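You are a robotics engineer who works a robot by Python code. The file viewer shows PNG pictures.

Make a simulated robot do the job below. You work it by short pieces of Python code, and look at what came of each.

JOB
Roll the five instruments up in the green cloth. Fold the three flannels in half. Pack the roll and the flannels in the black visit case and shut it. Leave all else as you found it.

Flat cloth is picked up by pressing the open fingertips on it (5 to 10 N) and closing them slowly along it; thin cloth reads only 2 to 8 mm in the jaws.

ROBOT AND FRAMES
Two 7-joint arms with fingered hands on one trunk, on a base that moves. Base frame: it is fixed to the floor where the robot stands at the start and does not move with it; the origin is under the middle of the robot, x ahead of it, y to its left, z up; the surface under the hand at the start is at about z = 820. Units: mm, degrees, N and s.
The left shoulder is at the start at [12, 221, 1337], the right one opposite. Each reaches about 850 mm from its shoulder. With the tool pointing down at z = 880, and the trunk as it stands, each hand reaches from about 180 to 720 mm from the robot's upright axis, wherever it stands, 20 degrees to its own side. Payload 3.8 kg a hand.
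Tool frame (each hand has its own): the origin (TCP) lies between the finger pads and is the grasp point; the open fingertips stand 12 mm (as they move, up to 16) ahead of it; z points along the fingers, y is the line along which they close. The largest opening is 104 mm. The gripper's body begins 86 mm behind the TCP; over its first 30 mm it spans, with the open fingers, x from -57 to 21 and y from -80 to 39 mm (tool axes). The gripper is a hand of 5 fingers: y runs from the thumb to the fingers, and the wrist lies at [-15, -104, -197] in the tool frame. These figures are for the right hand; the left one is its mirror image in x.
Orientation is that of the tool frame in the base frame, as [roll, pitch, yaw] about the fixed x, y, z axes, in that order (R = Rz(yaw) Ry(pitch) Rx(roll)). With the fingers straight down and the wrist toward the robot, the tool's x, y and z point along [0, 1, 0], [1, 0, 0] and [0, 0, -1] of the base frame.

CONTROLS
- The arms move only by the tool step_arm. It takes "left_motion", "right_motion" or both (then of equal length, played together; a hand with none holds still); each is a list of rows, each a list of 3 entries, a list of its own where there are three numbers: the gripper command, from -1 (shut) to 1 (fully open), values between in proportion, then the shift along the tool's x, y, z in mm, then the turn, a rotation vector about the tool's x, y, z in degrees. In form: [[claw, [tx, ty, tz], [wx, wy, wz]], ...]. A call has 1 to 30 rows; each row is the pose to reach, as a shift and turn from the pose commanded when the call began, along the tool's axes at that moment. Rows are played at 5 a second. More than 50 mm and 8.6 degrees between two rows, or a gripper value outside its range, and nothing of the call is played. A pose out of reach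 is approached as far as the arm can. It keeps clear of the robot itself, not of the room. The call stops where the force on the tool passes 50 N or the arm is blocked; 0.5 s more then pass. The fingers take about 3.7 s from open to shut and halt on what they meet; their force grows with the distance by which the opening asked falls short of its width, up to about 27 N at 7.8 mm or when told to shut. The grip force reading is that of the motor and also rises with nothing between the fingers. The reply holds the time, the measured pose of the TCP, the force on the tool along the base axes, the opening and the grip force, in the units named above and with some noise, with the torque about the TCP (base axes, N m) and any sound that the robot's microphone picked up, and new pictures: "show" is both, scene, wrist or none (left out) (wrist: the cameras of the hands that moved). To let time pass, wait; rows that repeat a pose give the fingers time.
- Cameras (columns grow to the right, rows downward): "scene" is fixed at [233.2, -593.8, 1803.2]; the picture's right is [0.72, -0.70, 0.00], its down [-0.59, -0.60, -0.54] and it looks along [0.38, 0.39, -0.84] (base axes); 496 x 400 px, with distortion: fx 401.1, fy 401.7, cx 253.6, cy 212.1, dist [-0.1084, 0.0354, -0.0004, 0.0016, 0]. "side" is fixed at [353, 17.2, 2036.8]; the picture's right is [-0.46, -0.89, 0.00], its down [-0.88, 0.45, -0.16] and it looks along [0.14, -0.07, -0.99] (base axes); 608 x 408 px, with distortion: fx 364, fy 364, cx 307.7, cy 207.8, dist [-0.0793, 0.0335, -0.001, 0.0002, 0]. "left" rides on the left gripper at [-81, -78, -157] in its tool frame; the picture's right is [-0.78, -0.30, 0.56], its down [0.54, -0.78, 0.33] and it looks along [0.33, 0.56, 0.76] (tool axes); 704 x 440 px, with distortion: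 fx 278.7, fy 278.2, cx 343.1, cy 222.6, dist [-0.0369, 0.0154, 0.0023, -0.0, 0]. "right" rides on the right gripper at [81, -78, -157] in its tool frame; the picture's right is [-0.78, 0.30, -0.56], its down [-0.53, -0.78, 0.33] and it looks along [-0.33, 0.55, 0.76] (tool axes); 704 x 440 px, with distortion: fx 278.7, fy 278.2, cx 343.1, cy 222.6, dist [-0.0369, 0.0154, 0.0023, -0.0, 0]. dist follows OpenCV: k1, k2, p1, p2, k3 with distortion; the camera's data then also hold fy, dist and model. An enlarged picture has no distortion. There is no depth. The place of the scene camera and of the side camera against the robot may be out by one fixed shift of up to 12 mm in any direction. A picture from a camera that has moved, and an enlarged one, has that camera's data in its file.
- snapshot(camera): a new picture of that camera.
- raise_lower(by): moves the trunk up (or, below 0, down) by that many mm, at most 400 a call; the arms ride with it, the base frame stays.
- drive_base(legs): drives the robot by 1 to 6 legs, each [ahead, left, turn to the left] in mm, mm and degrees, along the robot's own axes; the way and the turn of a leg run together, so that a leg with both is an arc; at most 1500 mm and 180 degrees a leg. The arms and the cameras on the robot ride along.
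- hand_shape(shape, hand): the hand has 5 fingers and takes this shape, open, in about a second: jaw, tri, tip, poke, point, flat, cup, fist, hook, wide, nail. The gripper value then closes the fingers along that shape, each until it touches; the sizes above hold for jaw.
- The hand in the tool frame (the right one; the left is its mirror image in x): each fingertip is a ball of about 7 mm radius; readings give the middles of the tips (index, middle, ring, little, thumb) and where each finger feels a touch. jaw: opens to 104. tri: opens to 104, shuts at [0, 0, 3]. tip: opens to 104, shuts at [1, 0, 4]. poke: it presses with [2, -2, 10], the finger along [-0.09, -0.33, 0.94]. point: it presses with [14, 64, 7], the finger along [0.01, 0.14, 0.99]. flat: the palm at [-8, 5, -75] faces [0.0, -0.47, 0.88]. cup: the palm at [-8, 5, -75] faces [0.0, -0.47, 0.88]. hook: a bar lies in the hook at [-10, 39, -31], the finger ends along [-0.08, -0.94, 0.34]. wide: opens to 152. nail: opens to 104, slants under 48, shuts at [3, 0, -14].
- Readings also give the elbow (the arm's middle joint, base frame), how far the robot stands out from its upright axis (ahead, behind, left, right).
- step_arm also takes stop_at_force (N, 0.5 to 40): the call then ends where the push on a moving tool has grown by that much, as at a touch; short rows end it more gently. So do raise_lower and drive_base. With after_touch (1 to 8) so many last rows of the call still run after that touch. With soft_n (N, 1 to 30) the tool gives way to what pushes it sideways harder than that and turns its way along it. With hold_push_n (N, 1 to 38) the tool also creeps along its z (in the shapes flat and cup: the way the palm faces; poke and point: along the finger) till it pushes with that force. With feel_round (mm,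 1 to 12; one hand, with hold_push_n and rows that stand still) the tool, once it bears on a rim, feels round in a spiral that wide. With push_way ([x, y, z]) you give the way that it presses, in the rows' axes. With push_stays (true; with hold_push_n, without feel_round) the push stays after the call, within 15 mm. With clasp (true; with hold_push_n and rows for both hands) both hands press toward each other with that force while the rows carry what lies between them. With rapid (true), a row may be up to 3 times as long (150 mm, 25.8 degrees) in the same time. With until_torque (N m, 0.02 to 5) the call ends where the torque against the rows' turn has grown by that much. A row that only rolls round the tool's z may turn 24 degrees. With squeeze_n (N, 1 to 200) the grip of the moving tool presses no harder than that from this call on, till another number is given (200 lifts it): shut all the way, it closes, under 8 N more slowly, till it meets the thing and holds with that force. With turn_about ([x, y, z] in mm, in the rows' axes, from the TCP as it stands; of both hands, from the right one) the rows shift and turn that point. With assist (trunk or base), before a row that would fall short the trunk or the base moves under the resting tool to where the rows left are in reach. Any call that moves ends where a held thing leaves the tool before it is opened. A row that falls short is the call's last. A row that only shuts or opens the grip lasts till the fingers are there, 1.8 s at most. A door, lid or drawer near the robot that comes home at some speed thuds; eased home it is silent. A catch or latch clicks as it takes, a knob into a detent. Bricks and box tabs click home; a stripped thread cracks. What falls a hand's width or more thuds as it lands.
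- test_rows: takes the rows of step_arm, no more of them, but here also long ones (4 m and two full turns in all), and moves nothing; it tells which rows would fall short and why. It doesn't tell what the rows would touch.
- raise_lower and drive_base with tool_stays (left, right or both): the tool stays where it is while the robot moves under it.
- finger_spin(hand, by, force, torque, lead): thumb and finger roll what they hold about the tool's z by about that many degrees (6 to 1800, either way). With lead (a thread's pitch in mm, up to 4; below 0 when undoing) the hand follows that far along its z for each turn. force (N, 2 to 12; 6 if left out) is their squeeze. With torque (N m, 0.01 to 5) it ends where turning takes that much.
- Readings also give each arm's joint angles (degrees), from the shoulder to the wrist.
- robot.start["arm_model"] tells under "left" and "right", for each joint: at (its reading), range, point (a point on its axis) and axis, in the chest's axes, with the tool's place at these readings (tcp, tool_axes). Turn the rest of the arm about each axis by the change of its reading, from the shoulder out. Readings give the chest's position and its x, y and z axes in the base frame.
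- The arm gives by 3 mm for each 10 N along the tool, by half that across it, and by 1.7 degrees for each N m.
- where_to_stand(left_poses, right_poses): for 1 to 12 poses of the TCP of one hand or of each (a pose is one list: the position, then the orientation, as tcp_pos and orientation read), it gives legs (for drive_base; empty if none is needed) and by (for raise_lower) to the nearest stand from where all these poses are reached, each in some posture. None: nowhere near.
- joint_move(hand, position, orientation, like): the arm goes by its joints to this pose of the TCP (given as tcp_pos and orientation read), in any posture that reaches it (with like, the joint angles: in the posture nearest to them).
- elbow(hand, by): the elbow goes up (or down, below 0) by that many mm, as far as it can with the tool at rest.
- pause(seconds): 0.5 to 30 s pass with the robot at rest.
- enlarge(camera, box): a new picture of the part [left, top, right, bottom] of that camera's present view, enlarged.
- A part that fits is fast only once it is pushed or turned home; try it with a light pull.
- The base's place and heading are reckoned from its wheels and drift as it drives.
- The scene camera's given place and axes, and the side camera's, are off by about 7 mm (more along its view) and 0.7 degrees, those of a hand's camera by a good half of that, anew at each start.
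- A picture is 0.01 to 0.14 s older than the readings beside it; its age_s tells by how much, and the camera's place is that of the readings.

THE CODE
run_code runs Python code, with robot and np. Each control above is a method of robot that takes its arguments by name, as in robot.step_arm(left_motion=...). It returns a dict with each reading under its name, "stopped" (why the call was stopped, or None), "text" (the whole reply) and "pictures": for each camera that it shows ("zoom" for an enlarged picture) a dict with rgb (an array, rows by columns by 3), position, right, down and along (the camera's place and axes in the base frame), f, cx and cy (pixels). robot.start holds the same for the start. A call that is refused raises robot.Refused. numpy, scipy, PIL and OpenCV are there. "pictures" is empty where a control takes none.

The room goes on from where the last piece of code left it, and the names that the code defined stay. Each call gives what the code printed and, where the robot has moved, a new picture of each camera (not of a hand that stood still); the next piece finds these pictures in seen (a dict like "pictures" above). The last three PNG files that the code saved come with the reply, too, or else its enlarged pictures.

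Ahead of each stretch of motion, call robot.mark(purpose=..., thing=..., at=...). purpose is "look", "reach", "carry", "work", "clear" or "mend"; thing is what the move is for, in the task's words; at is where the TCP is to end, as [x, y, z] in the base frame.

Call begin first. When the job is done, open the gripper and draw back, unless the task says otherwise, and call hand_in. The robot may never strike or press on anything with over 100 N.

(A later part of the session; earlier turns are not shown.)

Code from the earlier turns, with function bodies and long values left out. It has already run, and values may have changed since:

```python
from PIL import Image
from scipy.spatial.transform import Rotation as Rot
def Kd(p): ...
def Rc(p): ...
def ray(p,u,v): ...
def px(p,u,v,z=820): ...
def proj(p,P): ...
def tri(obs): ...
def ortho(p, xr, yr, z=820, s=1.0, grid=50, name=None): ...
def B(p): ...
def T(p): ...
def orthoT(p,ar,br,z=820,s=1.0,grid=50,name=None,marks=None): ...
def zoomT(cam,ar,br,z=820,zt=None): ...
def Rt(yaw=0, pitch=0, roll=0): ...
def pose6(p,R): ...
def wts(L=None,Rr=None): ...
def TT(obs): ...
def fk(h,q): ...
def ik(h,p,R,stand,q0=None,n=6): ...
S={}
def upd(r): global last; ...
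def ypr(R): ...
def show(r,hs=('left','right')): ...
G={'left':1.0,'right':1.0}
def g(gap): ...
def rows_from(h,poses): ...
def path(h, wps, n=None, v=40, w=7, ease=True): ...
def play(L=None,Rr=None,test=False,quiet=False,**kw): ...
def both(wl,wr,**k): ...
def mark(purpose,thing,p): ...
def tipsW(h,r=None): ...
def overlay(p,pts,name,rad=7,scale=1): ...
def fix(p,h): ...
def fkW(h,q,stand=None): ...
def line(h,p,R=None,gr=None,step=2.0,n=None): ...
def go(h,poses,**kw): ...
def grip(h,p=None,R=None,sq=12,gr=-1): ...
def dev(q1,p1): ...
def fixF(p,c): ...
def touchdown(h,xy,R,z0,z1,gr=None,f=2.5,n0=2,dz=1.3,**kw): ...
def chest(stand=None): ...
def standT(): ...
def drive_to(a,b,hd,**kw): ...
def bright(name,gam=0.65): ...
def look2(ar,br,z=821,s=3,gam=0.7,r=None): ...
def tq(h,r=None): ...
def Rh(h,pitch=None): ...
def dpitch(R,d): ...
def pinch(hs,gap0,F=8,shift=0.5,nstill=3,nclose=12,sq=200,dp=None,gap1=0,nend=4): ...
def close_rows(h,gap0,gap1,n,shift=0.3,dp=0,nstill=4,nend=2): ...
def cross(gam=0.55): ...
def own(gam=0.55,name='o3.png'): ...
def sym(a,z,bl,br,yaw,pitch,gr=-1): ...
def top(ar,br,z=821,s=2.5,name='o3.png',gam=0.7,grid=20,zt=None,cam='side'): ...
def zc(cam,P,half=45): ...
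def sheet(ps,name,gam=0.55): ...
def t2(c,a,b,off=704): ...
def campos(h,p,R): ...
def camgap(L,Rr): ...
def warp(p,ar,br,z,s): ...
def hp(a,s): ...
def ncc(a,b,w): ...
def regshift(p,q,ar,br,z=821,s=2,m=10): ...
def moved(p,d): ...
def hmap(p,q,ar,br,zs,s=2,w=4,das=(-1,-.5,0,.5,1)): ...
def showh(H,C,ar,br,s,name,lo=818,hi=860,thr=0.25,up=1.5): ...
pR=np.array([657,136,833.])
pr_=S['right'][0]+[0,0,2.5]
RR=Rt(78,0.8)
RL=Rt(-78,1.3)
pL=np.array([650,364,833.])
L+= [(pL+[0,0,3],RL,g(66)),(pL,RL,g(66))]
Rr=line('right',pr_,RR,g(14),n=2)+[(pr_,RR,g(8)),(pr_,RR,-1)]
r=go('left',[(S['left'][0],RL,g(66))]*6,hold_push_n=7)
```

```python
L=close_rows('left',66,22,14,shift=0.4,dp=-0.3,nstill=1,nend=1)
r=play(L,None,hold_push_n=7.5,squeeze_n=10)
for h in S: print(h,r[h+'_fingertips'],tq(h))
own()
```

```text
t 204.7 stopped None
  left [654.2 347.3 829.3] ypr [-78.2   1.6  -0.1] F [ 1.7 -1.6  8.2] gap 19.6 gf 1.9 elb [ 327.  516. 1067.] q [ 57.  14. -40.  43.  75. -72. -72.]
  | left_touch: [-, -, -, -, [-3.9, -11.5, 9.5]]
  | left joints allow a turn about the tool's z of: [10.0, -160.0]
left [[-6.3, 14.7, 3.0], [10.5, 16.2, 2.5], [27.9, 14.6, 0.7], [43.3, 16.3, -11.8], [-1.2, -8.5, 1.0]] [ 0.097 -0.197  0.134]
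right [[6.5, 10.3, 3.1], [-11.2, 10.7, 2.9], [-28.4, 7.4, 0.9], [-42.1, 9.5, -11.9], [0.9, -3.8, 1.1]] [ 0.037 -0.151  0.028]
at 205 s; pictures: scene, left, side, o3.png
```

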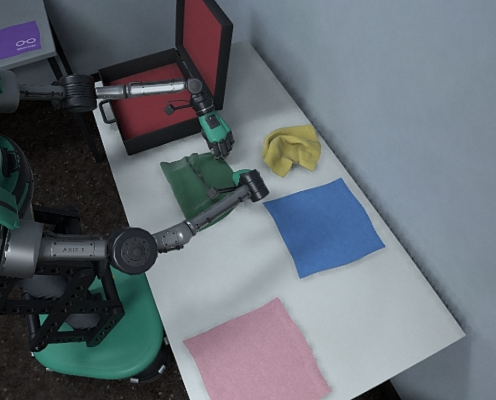

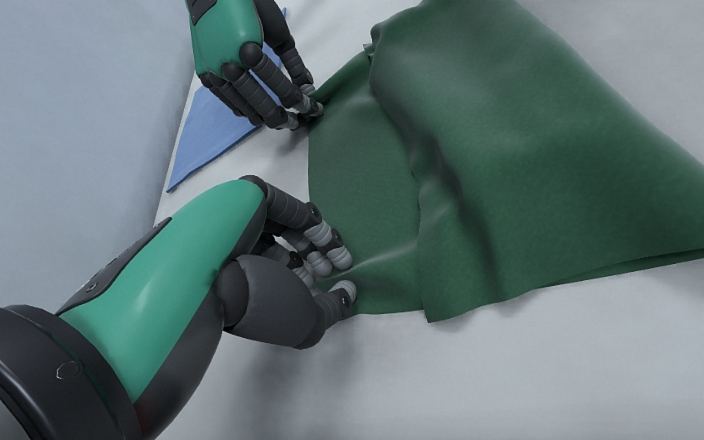

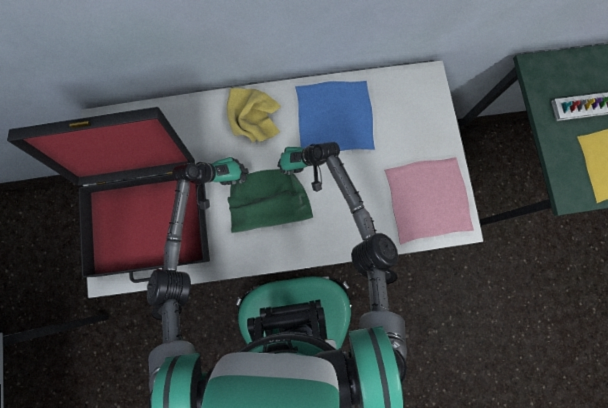

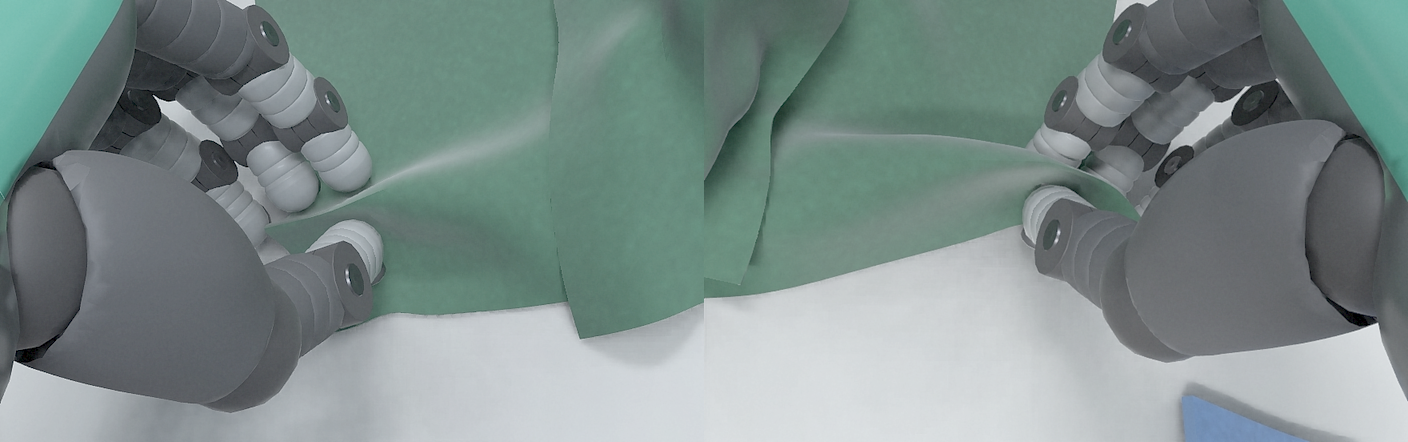

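```python
p,R=S['left']; R=Rt(-78,0.8)
L=[(p+[0,0,0],R,g(16)),(p+[0,0,0.5],R,g(12)),(p+[0,0,1],R,g(8)),(p+[0,0,1.5],R,g(4)),(p+[0,0,2],R,-1)]
r=play(L,None,squeeze_n=10)
for k in range(3):
    if last['left_finger_force']>7: break
    upd(robot.pause(seconds=0.5))
show(last)
mark('work','tail of the green cloth',[650,152,866])
L,Rr=both([(S['left'][0]+[-10,0,35],Rt(-78),-1)],[(S['right'][0]+[-12,0,35],Rt(78),-1)],v=8)
r=play(L,Rr)
for h in S: print(h,r[h+'_fingertips'],tq(h))
own()
```

```text
t 206.3 stopped None
  left [654.1 346.4 830.1] ypr [-78.3   0.5  -0.2] F [ 1.7 -3.2  5.7] gap 9.7 gf 10.0 elb [ 328.  515. 1069.] q [ 58.  14. -40.  43.  74. -72. -71.]
  | left joints allow a turn about the tool's z of: [10.0, -160.0]
t 206.3 stopped None
  left [654.1 346.4 830.1] ypr [-78.3   0.5  -0.2] F [ 1.7 -3.2  5.7] gap 9.7 gf 10.0 elb [ 328.  515. 1069.] q [ 58.  14. -40.  43.  74. -72. -71.]
  right [660.  153.1 831.2] ypr [77.9  0.6 -0. ] F [-1.1  2.   4.5] gap 8.4 gf 9.9 elb [ 337.  -34. 1080.] q [ 61.  15. -49.  42.  82. -68. -69.]
  | left joints allow a turn about the tool's z of: [10.0, -160.0]
t 208.1 stopped None
  left [644.  347.7 862.1] ypr [-77.7  -0.2   0.1] F [ 1.7 -1.5  1. ] gap 9.2 gf 9.9 elb [ 319.  537. 1063.] q [ 56.  19. -40.  56.  73. -75. -63.]
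  right [649.2 152.3 864.6] ypr [77.9 -0.1  0.1] F [-1.   1.   1.4] gap 8.3 gf 9.9 elb [ 330.  -59. 1079.] q [ 60.  20. -49.  54.  80. -70. -61.]
  | left joints allow a turn about the tool's z of: [20.0, -170.0]
  | right joints allow a turn about the tool's z of: [170.0, -20.0]
left [[-6.2, 9.9, 3.5], [10.7, 11.0, 3.0], [27.9, 6.6, -0.8], [43.4, 9.8, -11.8], [-1.3, -2.4, 0.7]] [ 0.135 -0.217  0.141]
right [[6.5, 10.3, 3.1], [-11.2, 10.7, 2.9], [-28.4, 7.4, 0.9], [-42.1, 9.5, -11.9], [0.9, -3.8, 1.1]] [ 0.017 -0.127  0.03 ]
at 208 s; pictures: scene, right, left, side, o3.png
```

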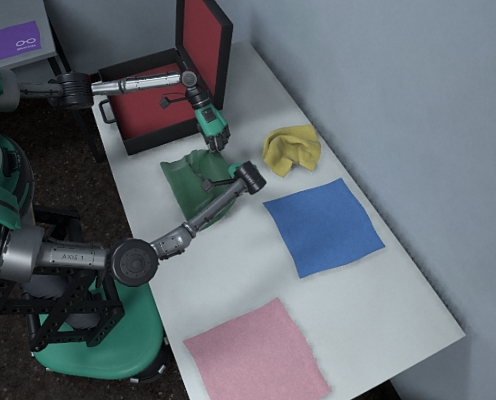

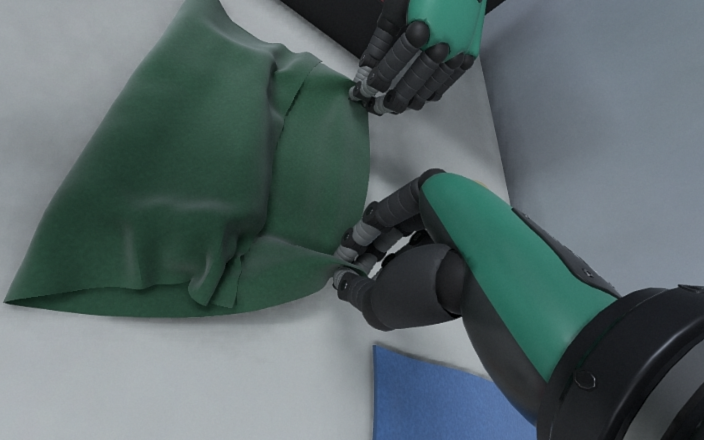

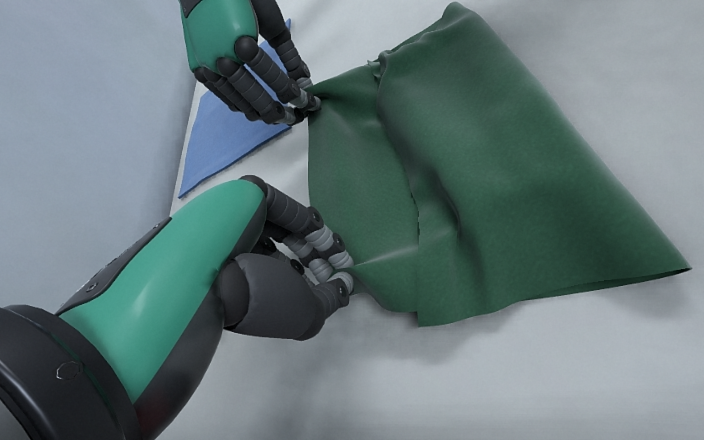

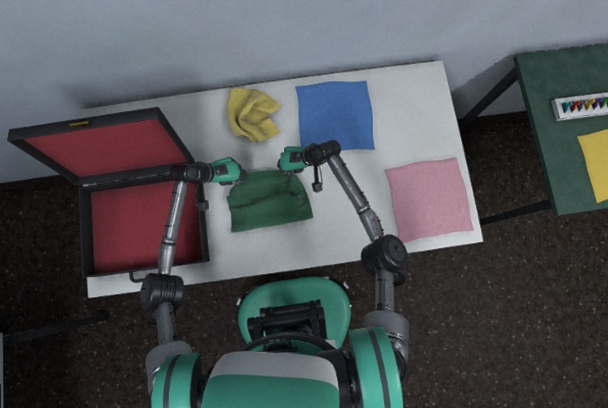

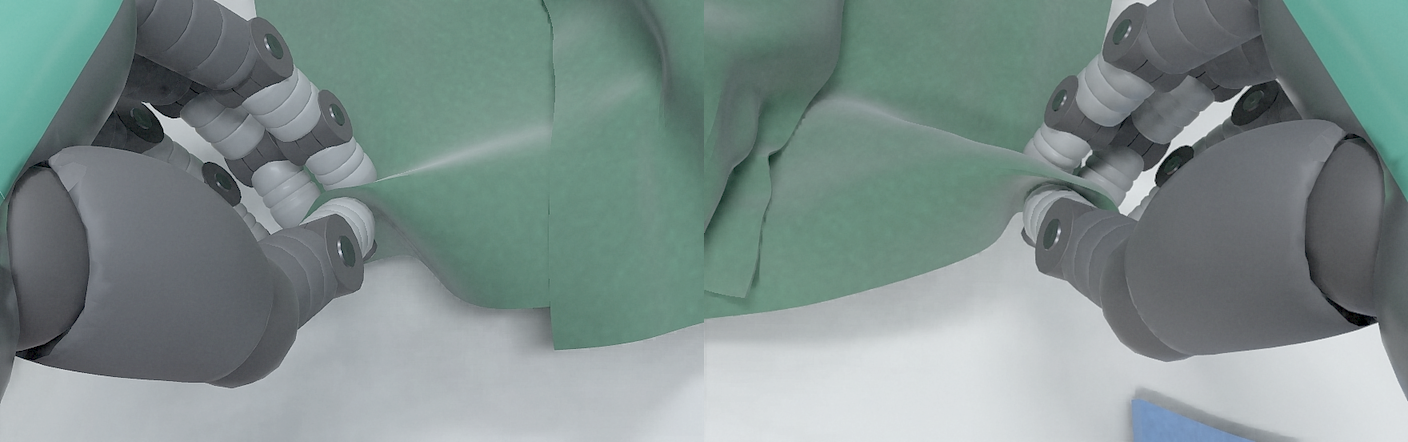

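```python
mark('work','tail of the green cloth',[562,151,930])
def ww(pts,bl,br,yl=-78,yr=78,gr=-1,dal=0,dzl=0): return [([a+dal,bl,z+dzl],Rt(yl),gr) for a,z in pts],[([a,br,z],Rt(yr),gr) for a,z in pts]
wl,wr=ww([(625,890),(595,912),(562,930)],348,151,dal=-3)
L,Rr=both(wl,wr,v=9)
r=play(L,Rr)
for h in S: print(h,r[h+'_fingertips'],tq(h))
```

```text
t 211.9 stopped None
  left [559.1 348.1 929.7] ypr [-78.2   0.2  -0.1] F [ 1.3 -1.9  0.8] gap 9.2 gf 9.6 elb [ 270.  601. 1044.] q [ 45.  32. -36.  91.  75. -82. -44.]
  right [561.  151.4 930.3] ypr [77.9 -0.1  0.2] F [-1.   1.4  1.1] gap 8.3 gf 9.7 elb [ 286. -136. 1071.] q [ 52.  36. -48.  91.  80. -74. -40.]
  | left joints allow a turn about the tool's z of: [130.0, -120.0]
  | right joints allow a turn about the tool's z of: [120.0, -130.0]
left [[-6.2, 9.9, 3.5], [10.7, 11.0, 3.0], [27.9, 6.6, -0.8], [43.4, 9.8, -11.8], [-1.3, -2.4, 0.7]] [ 0.134 -0.138  0.099]
right [[6.5, 10.3, 3.1], [-10.6, 10.7, 2.7], [-28.4, 7.4, 0.9], [-42.1, 9.5, -11.9], [1.3, -3.2, 0.6]] [ 0.01  -0.158  0.04 ]
at 212 s; pictures: scene, right, left, side
```

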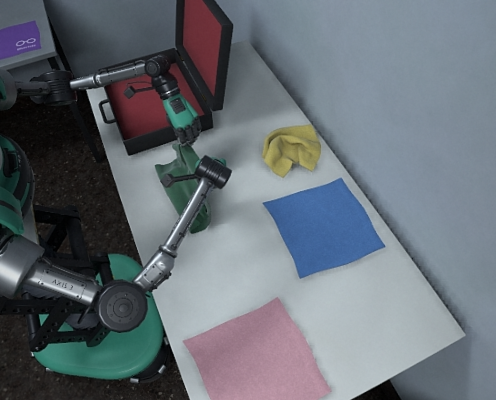

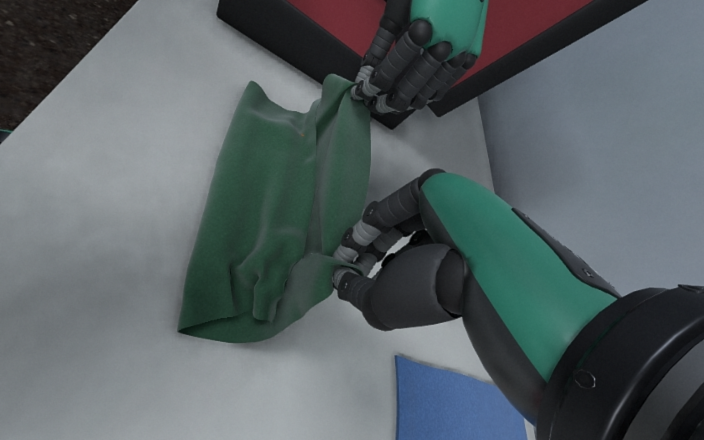

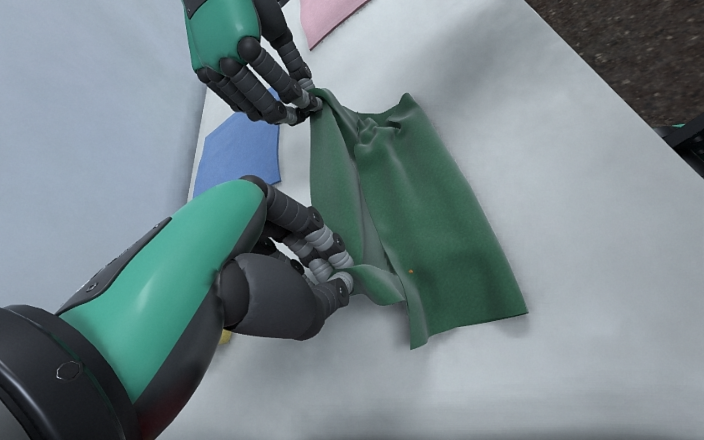

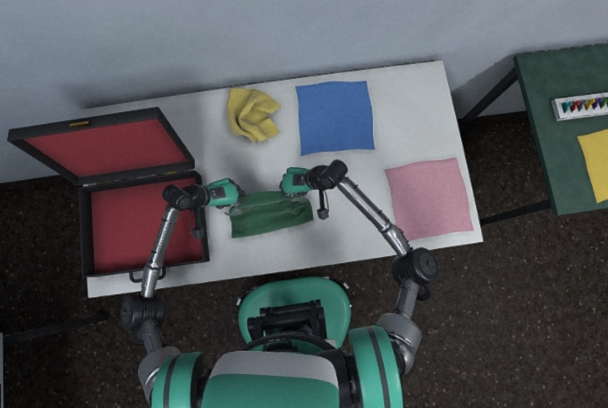

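```python
a=robot.enlarge(camera='left',box=[290,80,550,360])['pictures']['zoom']; Image.fromarray(a['rgb']).save('o1.png'); bright('o1.png',0.55)
a=robot.enlarge(camera='right',box=[160,60,400,355])['pictures']['zoom']; Image.fromarray(a['rgb']).save('o2.png'); bright('o2.png',0.55)
pr=fix(robot.snapshot(camera='right')['pictures']['right'],'right'); pl=fix(robot.snapshot(camera='left')['pictures']['left'],'left')
pl2=moved(pl,[-3.5,-2.5,0])
H,C=hmap(pr,pl2,(450,600),(90,410),np.arange(818,920,2.))
showh(H,C,(450,600),(90,410),2,'o3.png',lo=818,hi=900)
```

```text
at 212 s; pictures: o1.png, o2.png, o3.png
```

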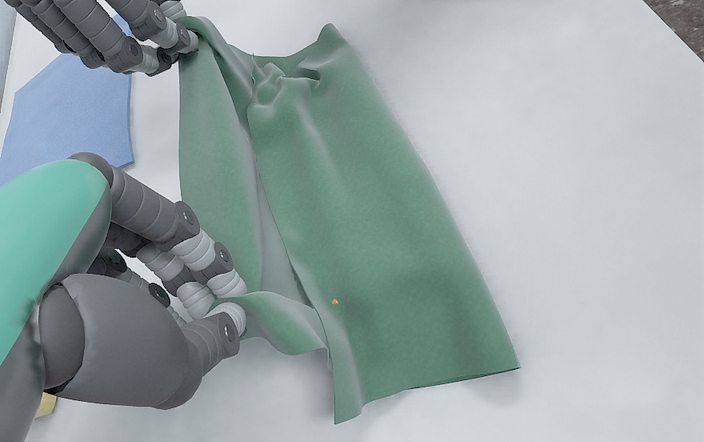

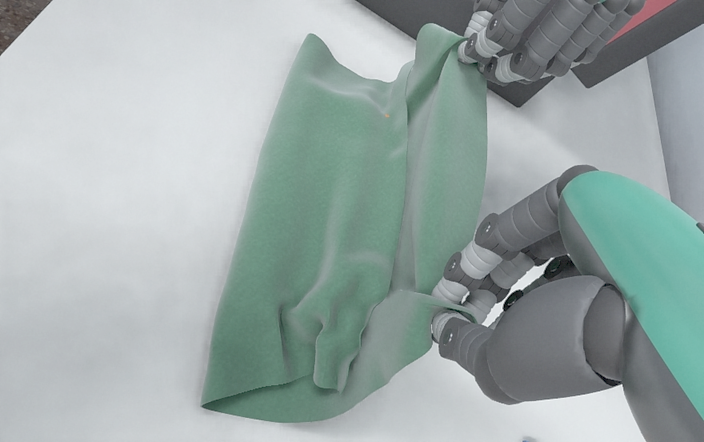

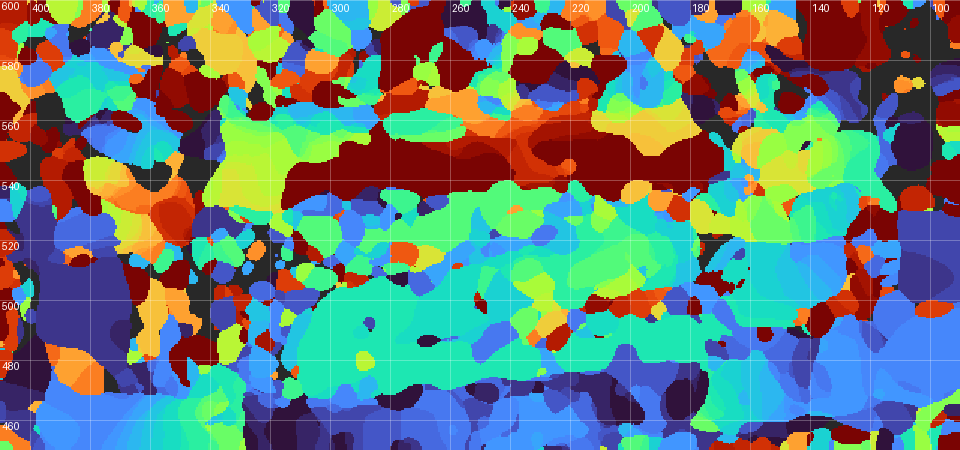

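```python
zl=fix(robot.enlarge(camera='left',box=[290,80,550,360])['pictures']['zoom'],'left'); zr=fix(robot.enlarge(camera='right',box=[160,60,400,355])['pictures']['zoom'],'right')
for nm,a,b in (('dot',(335,301),(387,115)),('near right corner',(328,24),(202,406)),('near left corner',(520,368),(312,33)),('flap right corner',(254,55),(340,392))):
    print(nm,TT([(zl,*a),(zr,*b)]))
a=zc('left',[530,310,855],45); b=zc('right',[530,310,855],45); sheet([a,b],'o1.png')
a=zc('left',[530,160,850],55); b=zc('right',[530,160,850],55); sheet([a,b],'o2.png')
a=zc('scene',[520,240,850],130); b=zc('side',[520,240,850],130); sheet([a,b],'o3.png')
```

```text
dot (array([535., 331., 846.]), [3.8, 2.8])
near right corner (array([487., 102., 830.]), [3.4, 5.6])
near left corner (array([461., 384., 831.]), [3.0, 1.7])
flap right corner (array([546., 119., 857.]), [1.6, 2.4])
o1.png x offsets [  0 704]
o2.png x offsets [  0 704]
o3.png x offsets [  0 496]
at 212 s; pictures: o1.png, o2.png, o3.png
```

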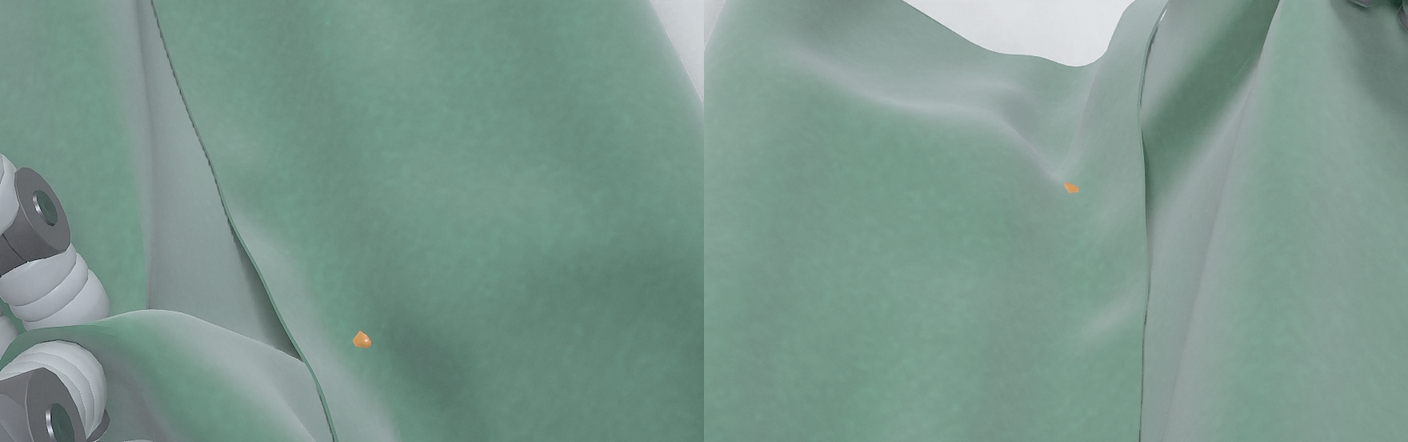

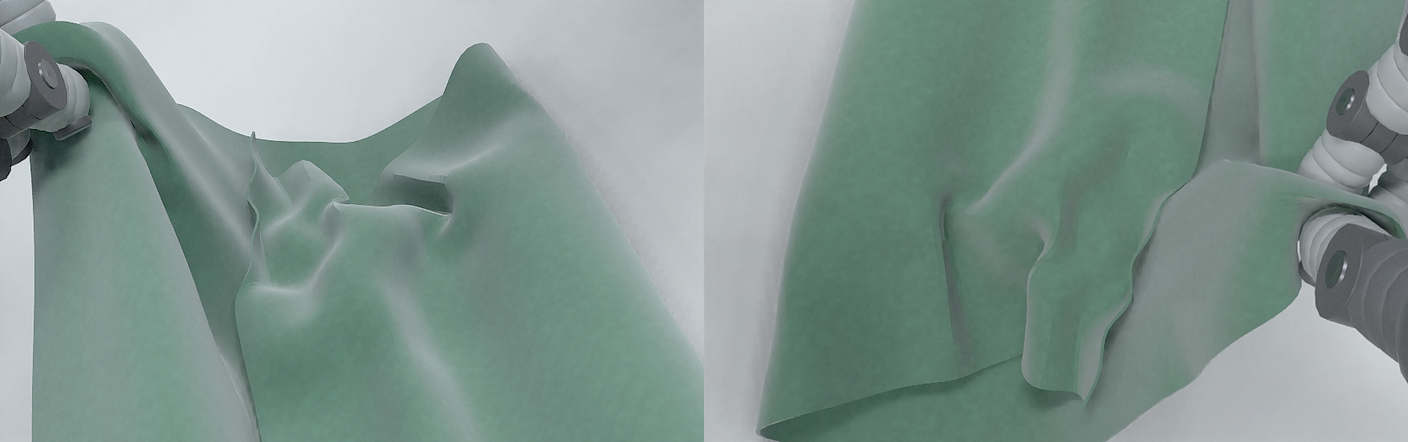

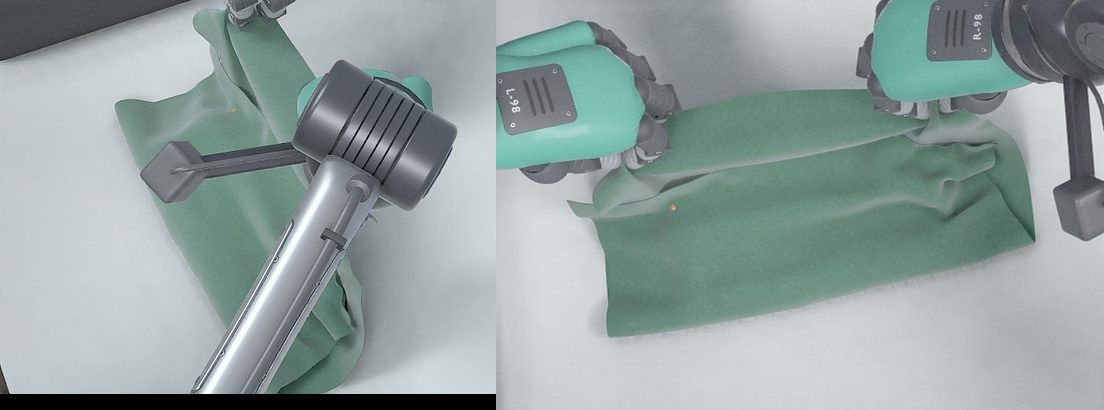

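```python
mark('work','tail of the green cloth',[522,150,956])
wl,wr=ww([(542,943),(522,956)],347,150,dal=-11)
L,Rr=both(wl,wr,v=6)
r=play(L,Rr)
a=robot.enlarge(camera='left',box=[270,80,530,360])['pictures']['zoom']; zl=fix(a,'left')
b=robot.enlarge(camera='right',box=[190,60,430,355])['pictures']['zoom']; zr=fix(b,'right'); sheet([a,b],'o1.png')
a=zc('scene',[500,240,850],130); b=zc('side',[500,240,850],130); sheet([a,b],'o3.png')
```

```text
t 214.9 stopped None
  left [511.2 346.6 955.9] ypr [-77.8  -0.1   0.2] F [ 1.8 -1.8  0.6] gap 9.2 gf 9.9 elb [ 247.  627. 1042.] q [ 41.  38. -34. 105.  75. -83. -36.]
  right [522.5 149.7 955.3] ypr [78.4 -0.1 -0.3] F [-1.   1.8  1.4] gap 8.3 gf 10.0 elb [ 269. -160. 1075.] q [ 50.  42. -46. 103.  81. -75. -34.]
  | left joints allow a turn about the tool's z of: [150.0, -110.0]
  | right joints allow a turn about the tool's z of: [110.0, -150.0]
o1.png x offsets [  0 704]
o3.png x offsets [  0 496]
at 215 s; pictures: scene, right, left, side, o1.png, o3.png
```

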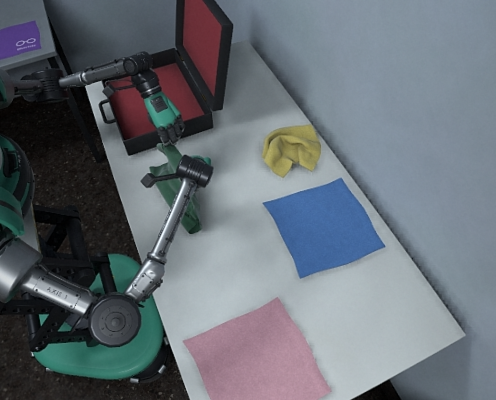

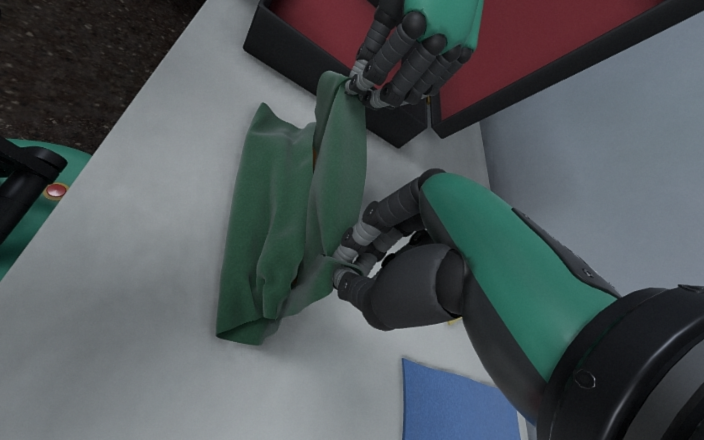

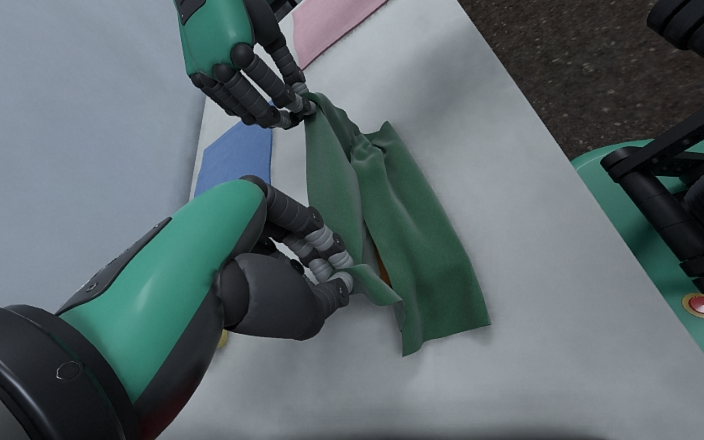

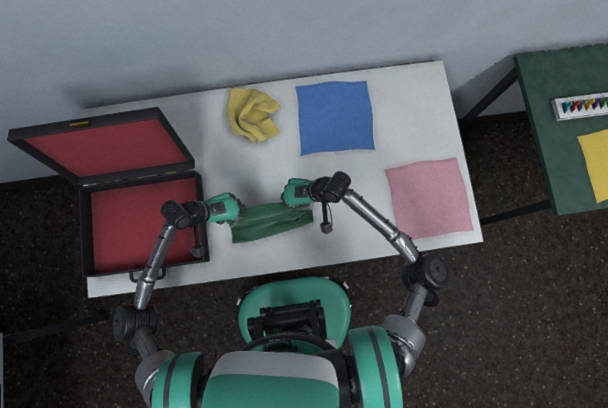

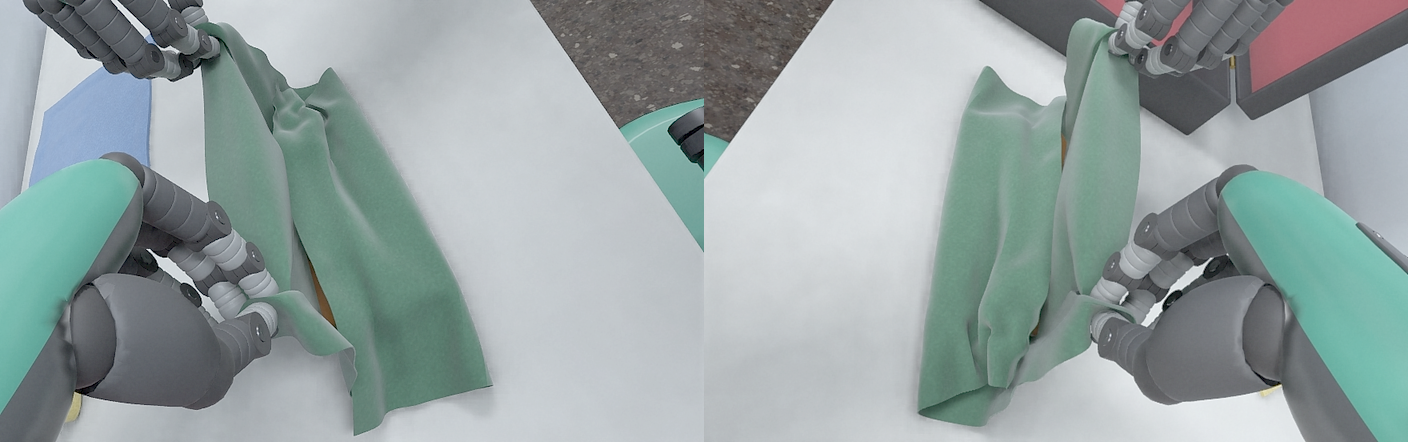

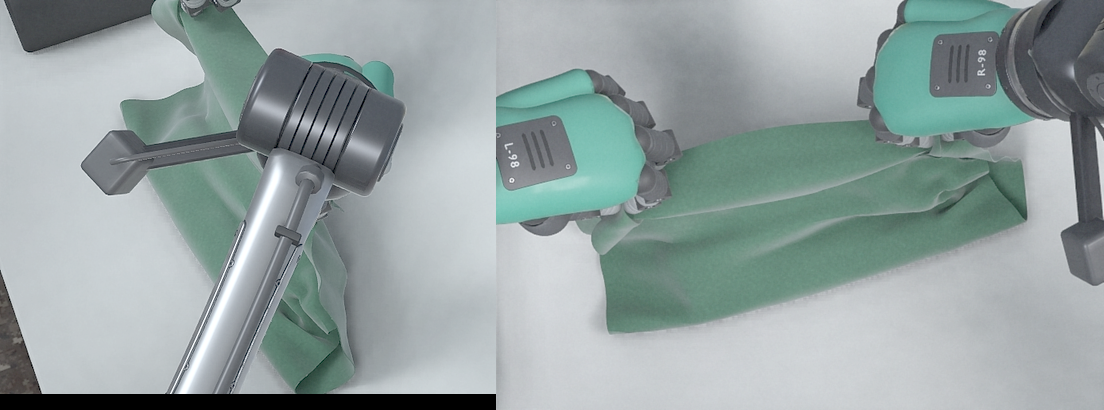

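```python
for nm,a,b in (('near right corner',(330,68),(214,412)),('near left corner',(492,386),(283,66)),('brush left',(331,322),(361,140))):
    print(nm,TT([(zl,*a),(zr,*b)]))
pr=fix(robot.snapshot(camera='right')['pictures']['right'],'right'); pl=fix(robot.snapshot(camera='left')['pictures']['left'],'left')
pl2=moved(pl,[-3.5,-2.5,0])
H,C=hmap(pr,pl2,(440,560),(90,410),np.arange(818,890,1.5),w=5)
showh(H,C,(440,560),(90,410),2,'o3.png',lo=818,hi=878)
def Ry_(th): return Rot.from_euler('y',-th,degrees=True).as_matrix()
print((Ry_(90)@Rt(78))[:,2])
for th,a,z in ((0,520,955),(30,480,940),(55,450,910),(75,430,865),(90,430,865)):
    o=[]
    for h,sg,b in (('right',1,150),('left',-1,347)):
        R=Ry_(th)@Rt(sg*78)
        e,q,el=ik(h,[a,b,z],R,None,q0=last[h+'_joint angles'],n=1)
        o.append((e,q.astype(int).tolist(),el.astype(int).tolist(),campos(h,[a,b,z],R).round()))
    print(th,a,z,o)
```

```text
near right corner (array([481., 104., 830.]), [2.0, 3.3])
near left corner (array([443., 384., 830.]), [3.2, 2.0])
brush left (array([521., 331., 854.]), [1.5, 1.2])
[ 1.00000000e+00  0.00000000e+00 -2.22044605e-16]
0 520 955 [(np.float64(0.0), [55, 45, -52, 103, 85, -71, -33], [272, -171, 1094], array([ 425.,   91., 1112.])), (np.float64(0.0), [47, 42, -42, 103, 81, -77, -36], [257, 641, 1068], array([ 425.,  406., 1112.]))]
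30 480 940 [(np.float64(0.0), [36, 61, -51, 131, 50, -45, -24], [189, -226, 1095], array([ 319.,   91., 1028.])), (np.float64(0.0), [26, 60, -40, 131, 54, -47, -32], [164, 703, 1077], array([ 319.,  406., 1028.]))]
55 450 910 [(np.float64(0.0), [7, 63, -47, 137, -13, -27, 0], [115, -233, 1071], array([267.,  91., 922.])), (np.float64(0.0), [-1, 64, -38, 137, -7, -23, -7], [93, 714, 1074], array([267., 406., 922.]))]
75 430 865 [(np.float64(0.0), [-18, 48, -36, 123, -104, -17, 55], [30, -187, 1018], array([254.,  91., 813.])), (np.float64(0.0), [-26, 43, -26, 123, 47, 10, -99], [-5, 649, 1014], array([254., 406., 813.]))]
90 430 865 [(np.float64(0.0), [-17, 43, -39, 113, 40, 31, -102], [29, -170, 1003], array([273.,  91., 770.])), (np.float64(0.0), [-24, 38, -28, 113, 20, 28, -84], [-7, 629, 998], array([273., 406., 770.]))]
at 215 s; pictures: o3.png
```

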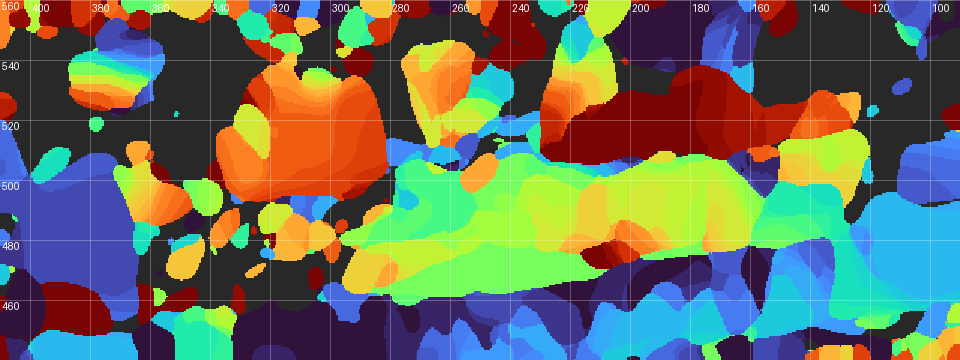

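```python
pts=[(500,948,14),(478,934,30),(452,908,48),(438,874,60)]
wl=[([a-13,347,z],Ry_(th)@Rt(-78),-1) for a,z,th in pts]; wr=[([a,150,z],Ry_(th)@Rt(78),-1) for a,z,th in pts]
L,Rr=both(wl,wr,v=9,w=4.5)
if play(L,Rr,test=True):
    mark('work','tail of the green cloth',[438,150,874])
    r=play(L,Rr)
    a=zc('scene',[470,240,850],130); b=zc('side',[470,240,850],130); sheet([a,b],'o3.png')
```

```text
TEST 18 every row is in reach
t 219.5 stopped None
  left [424.5 347.3 874.9] ypr [-83.9  10.2  59.4] F [ 1.1 -2.4  0.2] gap 9.2 gf 9.7 elb [   3.  662. 1024.] q [-25.  46. -22. 133.   4. -13. -42.]
  right [438.  150.2 873.9] ypr [ 83.9  10.6 -59.2] F [-1.1  2.   1.4] gap 8.1 gf 10.3 elb [  47. -197. 1024.] q [-15.  50. -32. 132. -19. -17. -14.]
  | left joints allow a turn about the tool's z of: [200.0, -70.0]
  | right joints allow a turn about the tool's z of: [50.0, -210.0]
o3.png x offsets [  0 496]
at 220 s; pictures: scene, right, left, side, o3.png
```

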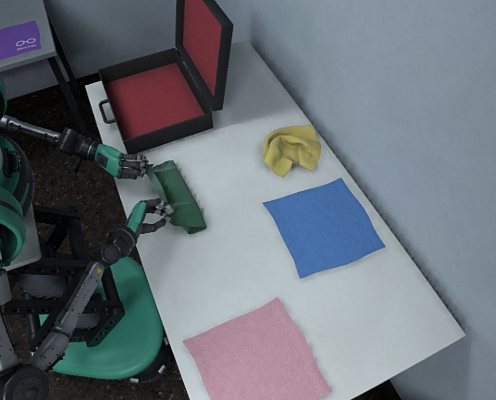

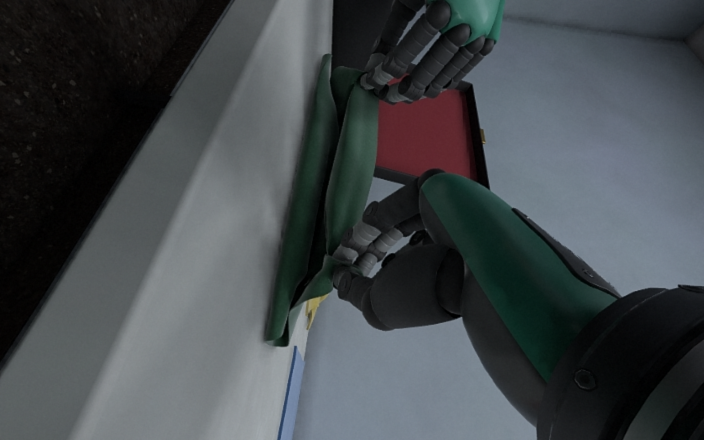

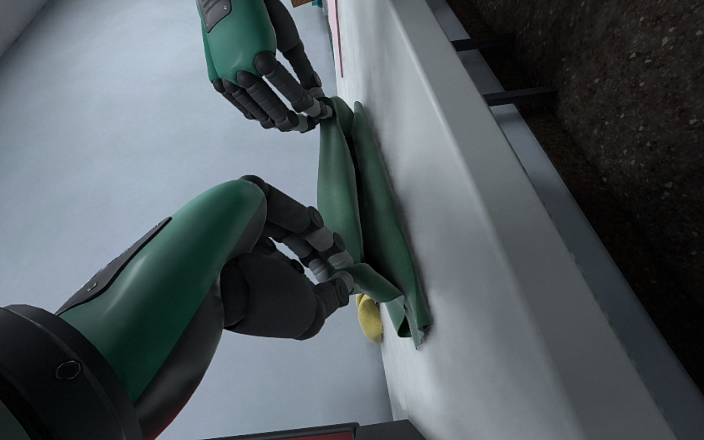

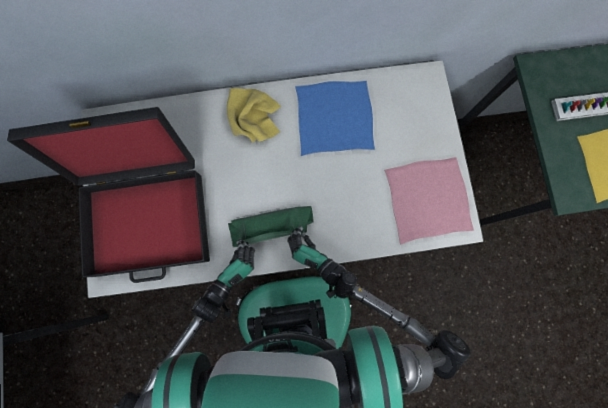

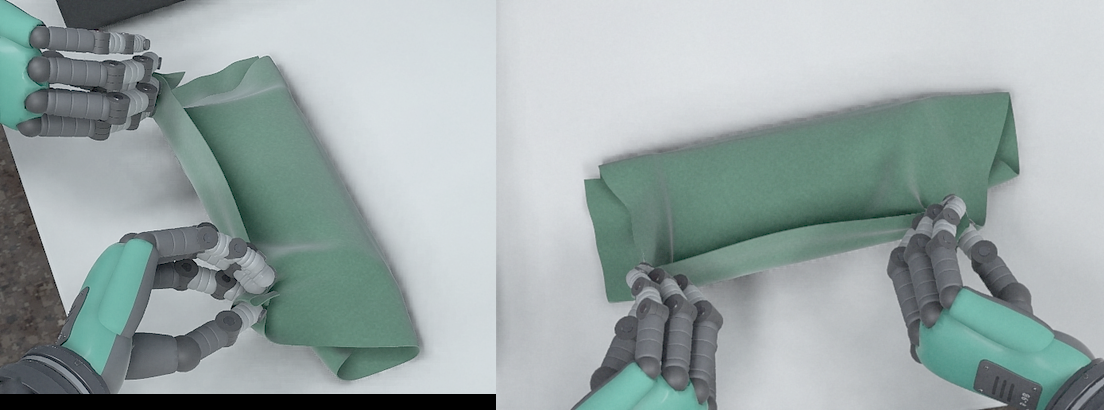

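```python
pts=[(436,866,63,-1),(434,862,63,g(16)),(422,860,62,g(30)),(405,872,55,g(40)),(400,905,42,g(50))]
def mk(pts): return [([a-13,347+db,z],Ry_(th)@Rt(-78),gr) for (a,z,th,gr),db in zip(pts,(0,0,2,5,8))],[([a,150-db,z],Ry_(th)@Rt(78),gr) for (a,z,th,gr),db in zip(pts,(0,0,2,5,8))]
wl,wr=mk(pts)
L=[wl[0]]*2+[wl[1]]*3+[wl[2]]*2; Rr=[wr[0]]*2+[wr[1]]*3+[wr[2]]*2
sv=dict(S); sg=dict(G); S['left']=wl[2][:2]; S['right']=wr[2][:2]; G['left']=G['right']=g(30)
L2,R2=both(wl[3:],wr[3:],v=14,w=5); S.update(sv); G.update(sg)
L+=L2; Rr+=R2
if play(L,Rr,test=True):
    mark('clear','tail of the green cloth',[400,142,905])
    r=play(L,Rr)
    a=zc('scene',[470,240,850],130); b=zc('side',[470,240,850],130); sheet([a,b],'o3.png')
```

```text
TEST 14 left hand would fall short: row 13, 14 (row 13: joint 4 at its end (1 is at the shoulder); short by 7.0 mm and 2.0 degrees; the last pose is in reach with the trunk moved by 50.0 mm; with assist the robot looks for a place from which the rows are in reach)
right hand would fall short: row 14 (row 14: joint 4 at its end (1 is at the shoulder); short by 4.0 mm and 1.0 degrees; the last pose is in reach with the trunk moved by 50.0 mm; with assist the robot looks for a place from which the rows are in reach)
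at 220 s; pictures: scene, side
```

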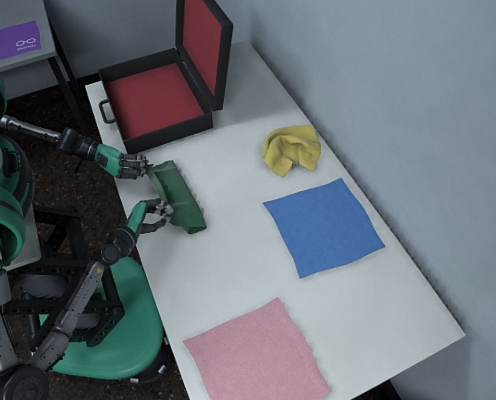

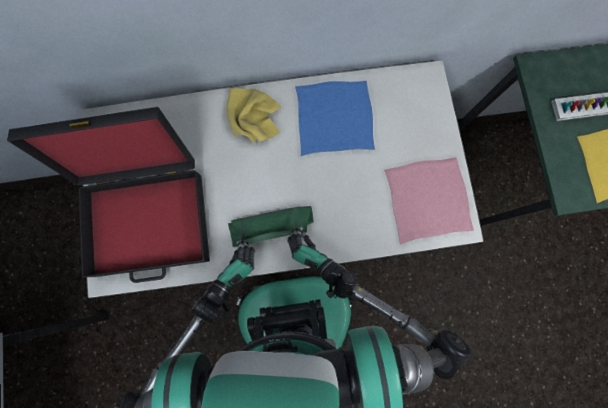

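```python
pts=[(436,866,63,-1),(434,862,63,g(16)),(422,860,62,g(30)),(410,868,58,g(40)),(410,882,52,g(46))]
wl,wr=mk(pts)
L=[wl[0]]*2+[wl[1]]*3+[wl[2]]*2; Rr=[wr[0]]*2+[wr[1]]*3+[wr[2]]*2
sv=dict(S); sg=dict(G); S['left']=wl[2][:2]; S['right']=wr[2][:2]; G['left']=G['right']=g(30)
L2,R2=both(wl[3:],wr[3:],v=14,w=5); S.update(sv); G.update(sg)
L+=L2; Rr+=R2
if play(L,Rr,test=True):
    mark('clear','tail of the green cloth',[410,142,882])
    r=play(L,Rr)
    a=zc('scene',[470,240,850],130); b=zc('side',[470,240,850],130); sheet([a,b],'o3.png')
```

```text
TEST 12 every row is in reach
t 222.6 stopped None
  left [396.6 355.  882.3] ypr [-82.5   9.3  51.3] F [ 0.9 -0.8  0.2] gap 45.4 gf 0.0 elb [   4.  686. 1051.] q [-30.  53. -18. 140.   9. -20. -37.]
  right [408.7 141.9 882.1] ypr [ 82.5   9.1 -51.6] F [-1.3  0.2  1.3] gap 42.8 gf 0.1 elb [  56. -224. 1056.] q [-16.  59. -32. 139. -10. -24. -12.]
  | left joints allow a turn about the tool's z of: [210.0, -70.0]
  | right joints allow a turn about the tool's z of: [60.0, -220.0]
o3.png x offsets [  0 496]
at 223 s; pictures: scene, right, left, side, o3.png
```

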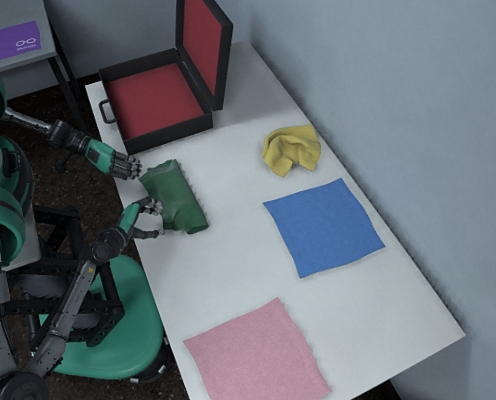

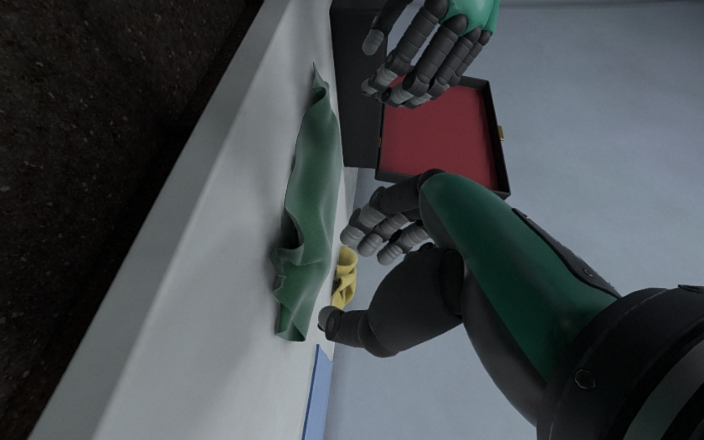

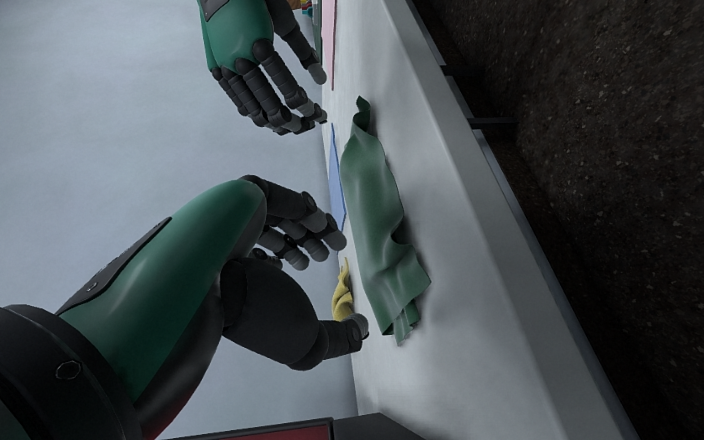

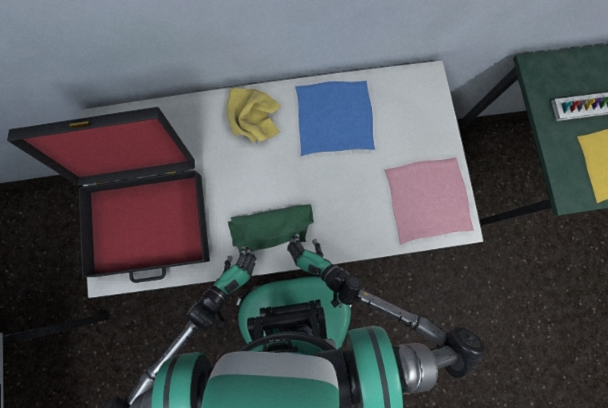

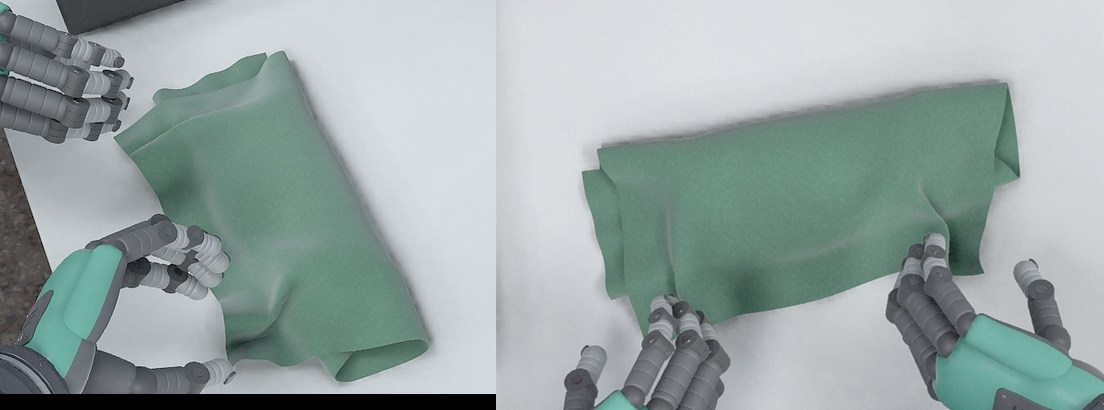

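```python
top((380,580),(70,420),z=835,s=3.5,name='o1.png',gam=0.55,zt=860)
top((380,580),(70,420),z=835,s=3.5,name='o2.png',gam=0.55,zt=860,cam='scene')
a=robot.enlarge(camera='left',box=[300,80,470,360])['pictures']['zoom']; zl=fix(a,'left')
b=robot.enlarge(camera='right',box=[230,50,400,355])['pictures']['zoom']; zr=fix(b,'right')
im=np.vstack([np.rot90(a['rgb'],-1),np.rot90(b['rgb'],1)]) if a['rgb'].shape==b['rgb'].shape else None
Image.fromarray(im).save('o3.png'); bright('o3.png',0.5)
```

```text
at 223 s; pictures: o1.png, o2.png, o3.png
```

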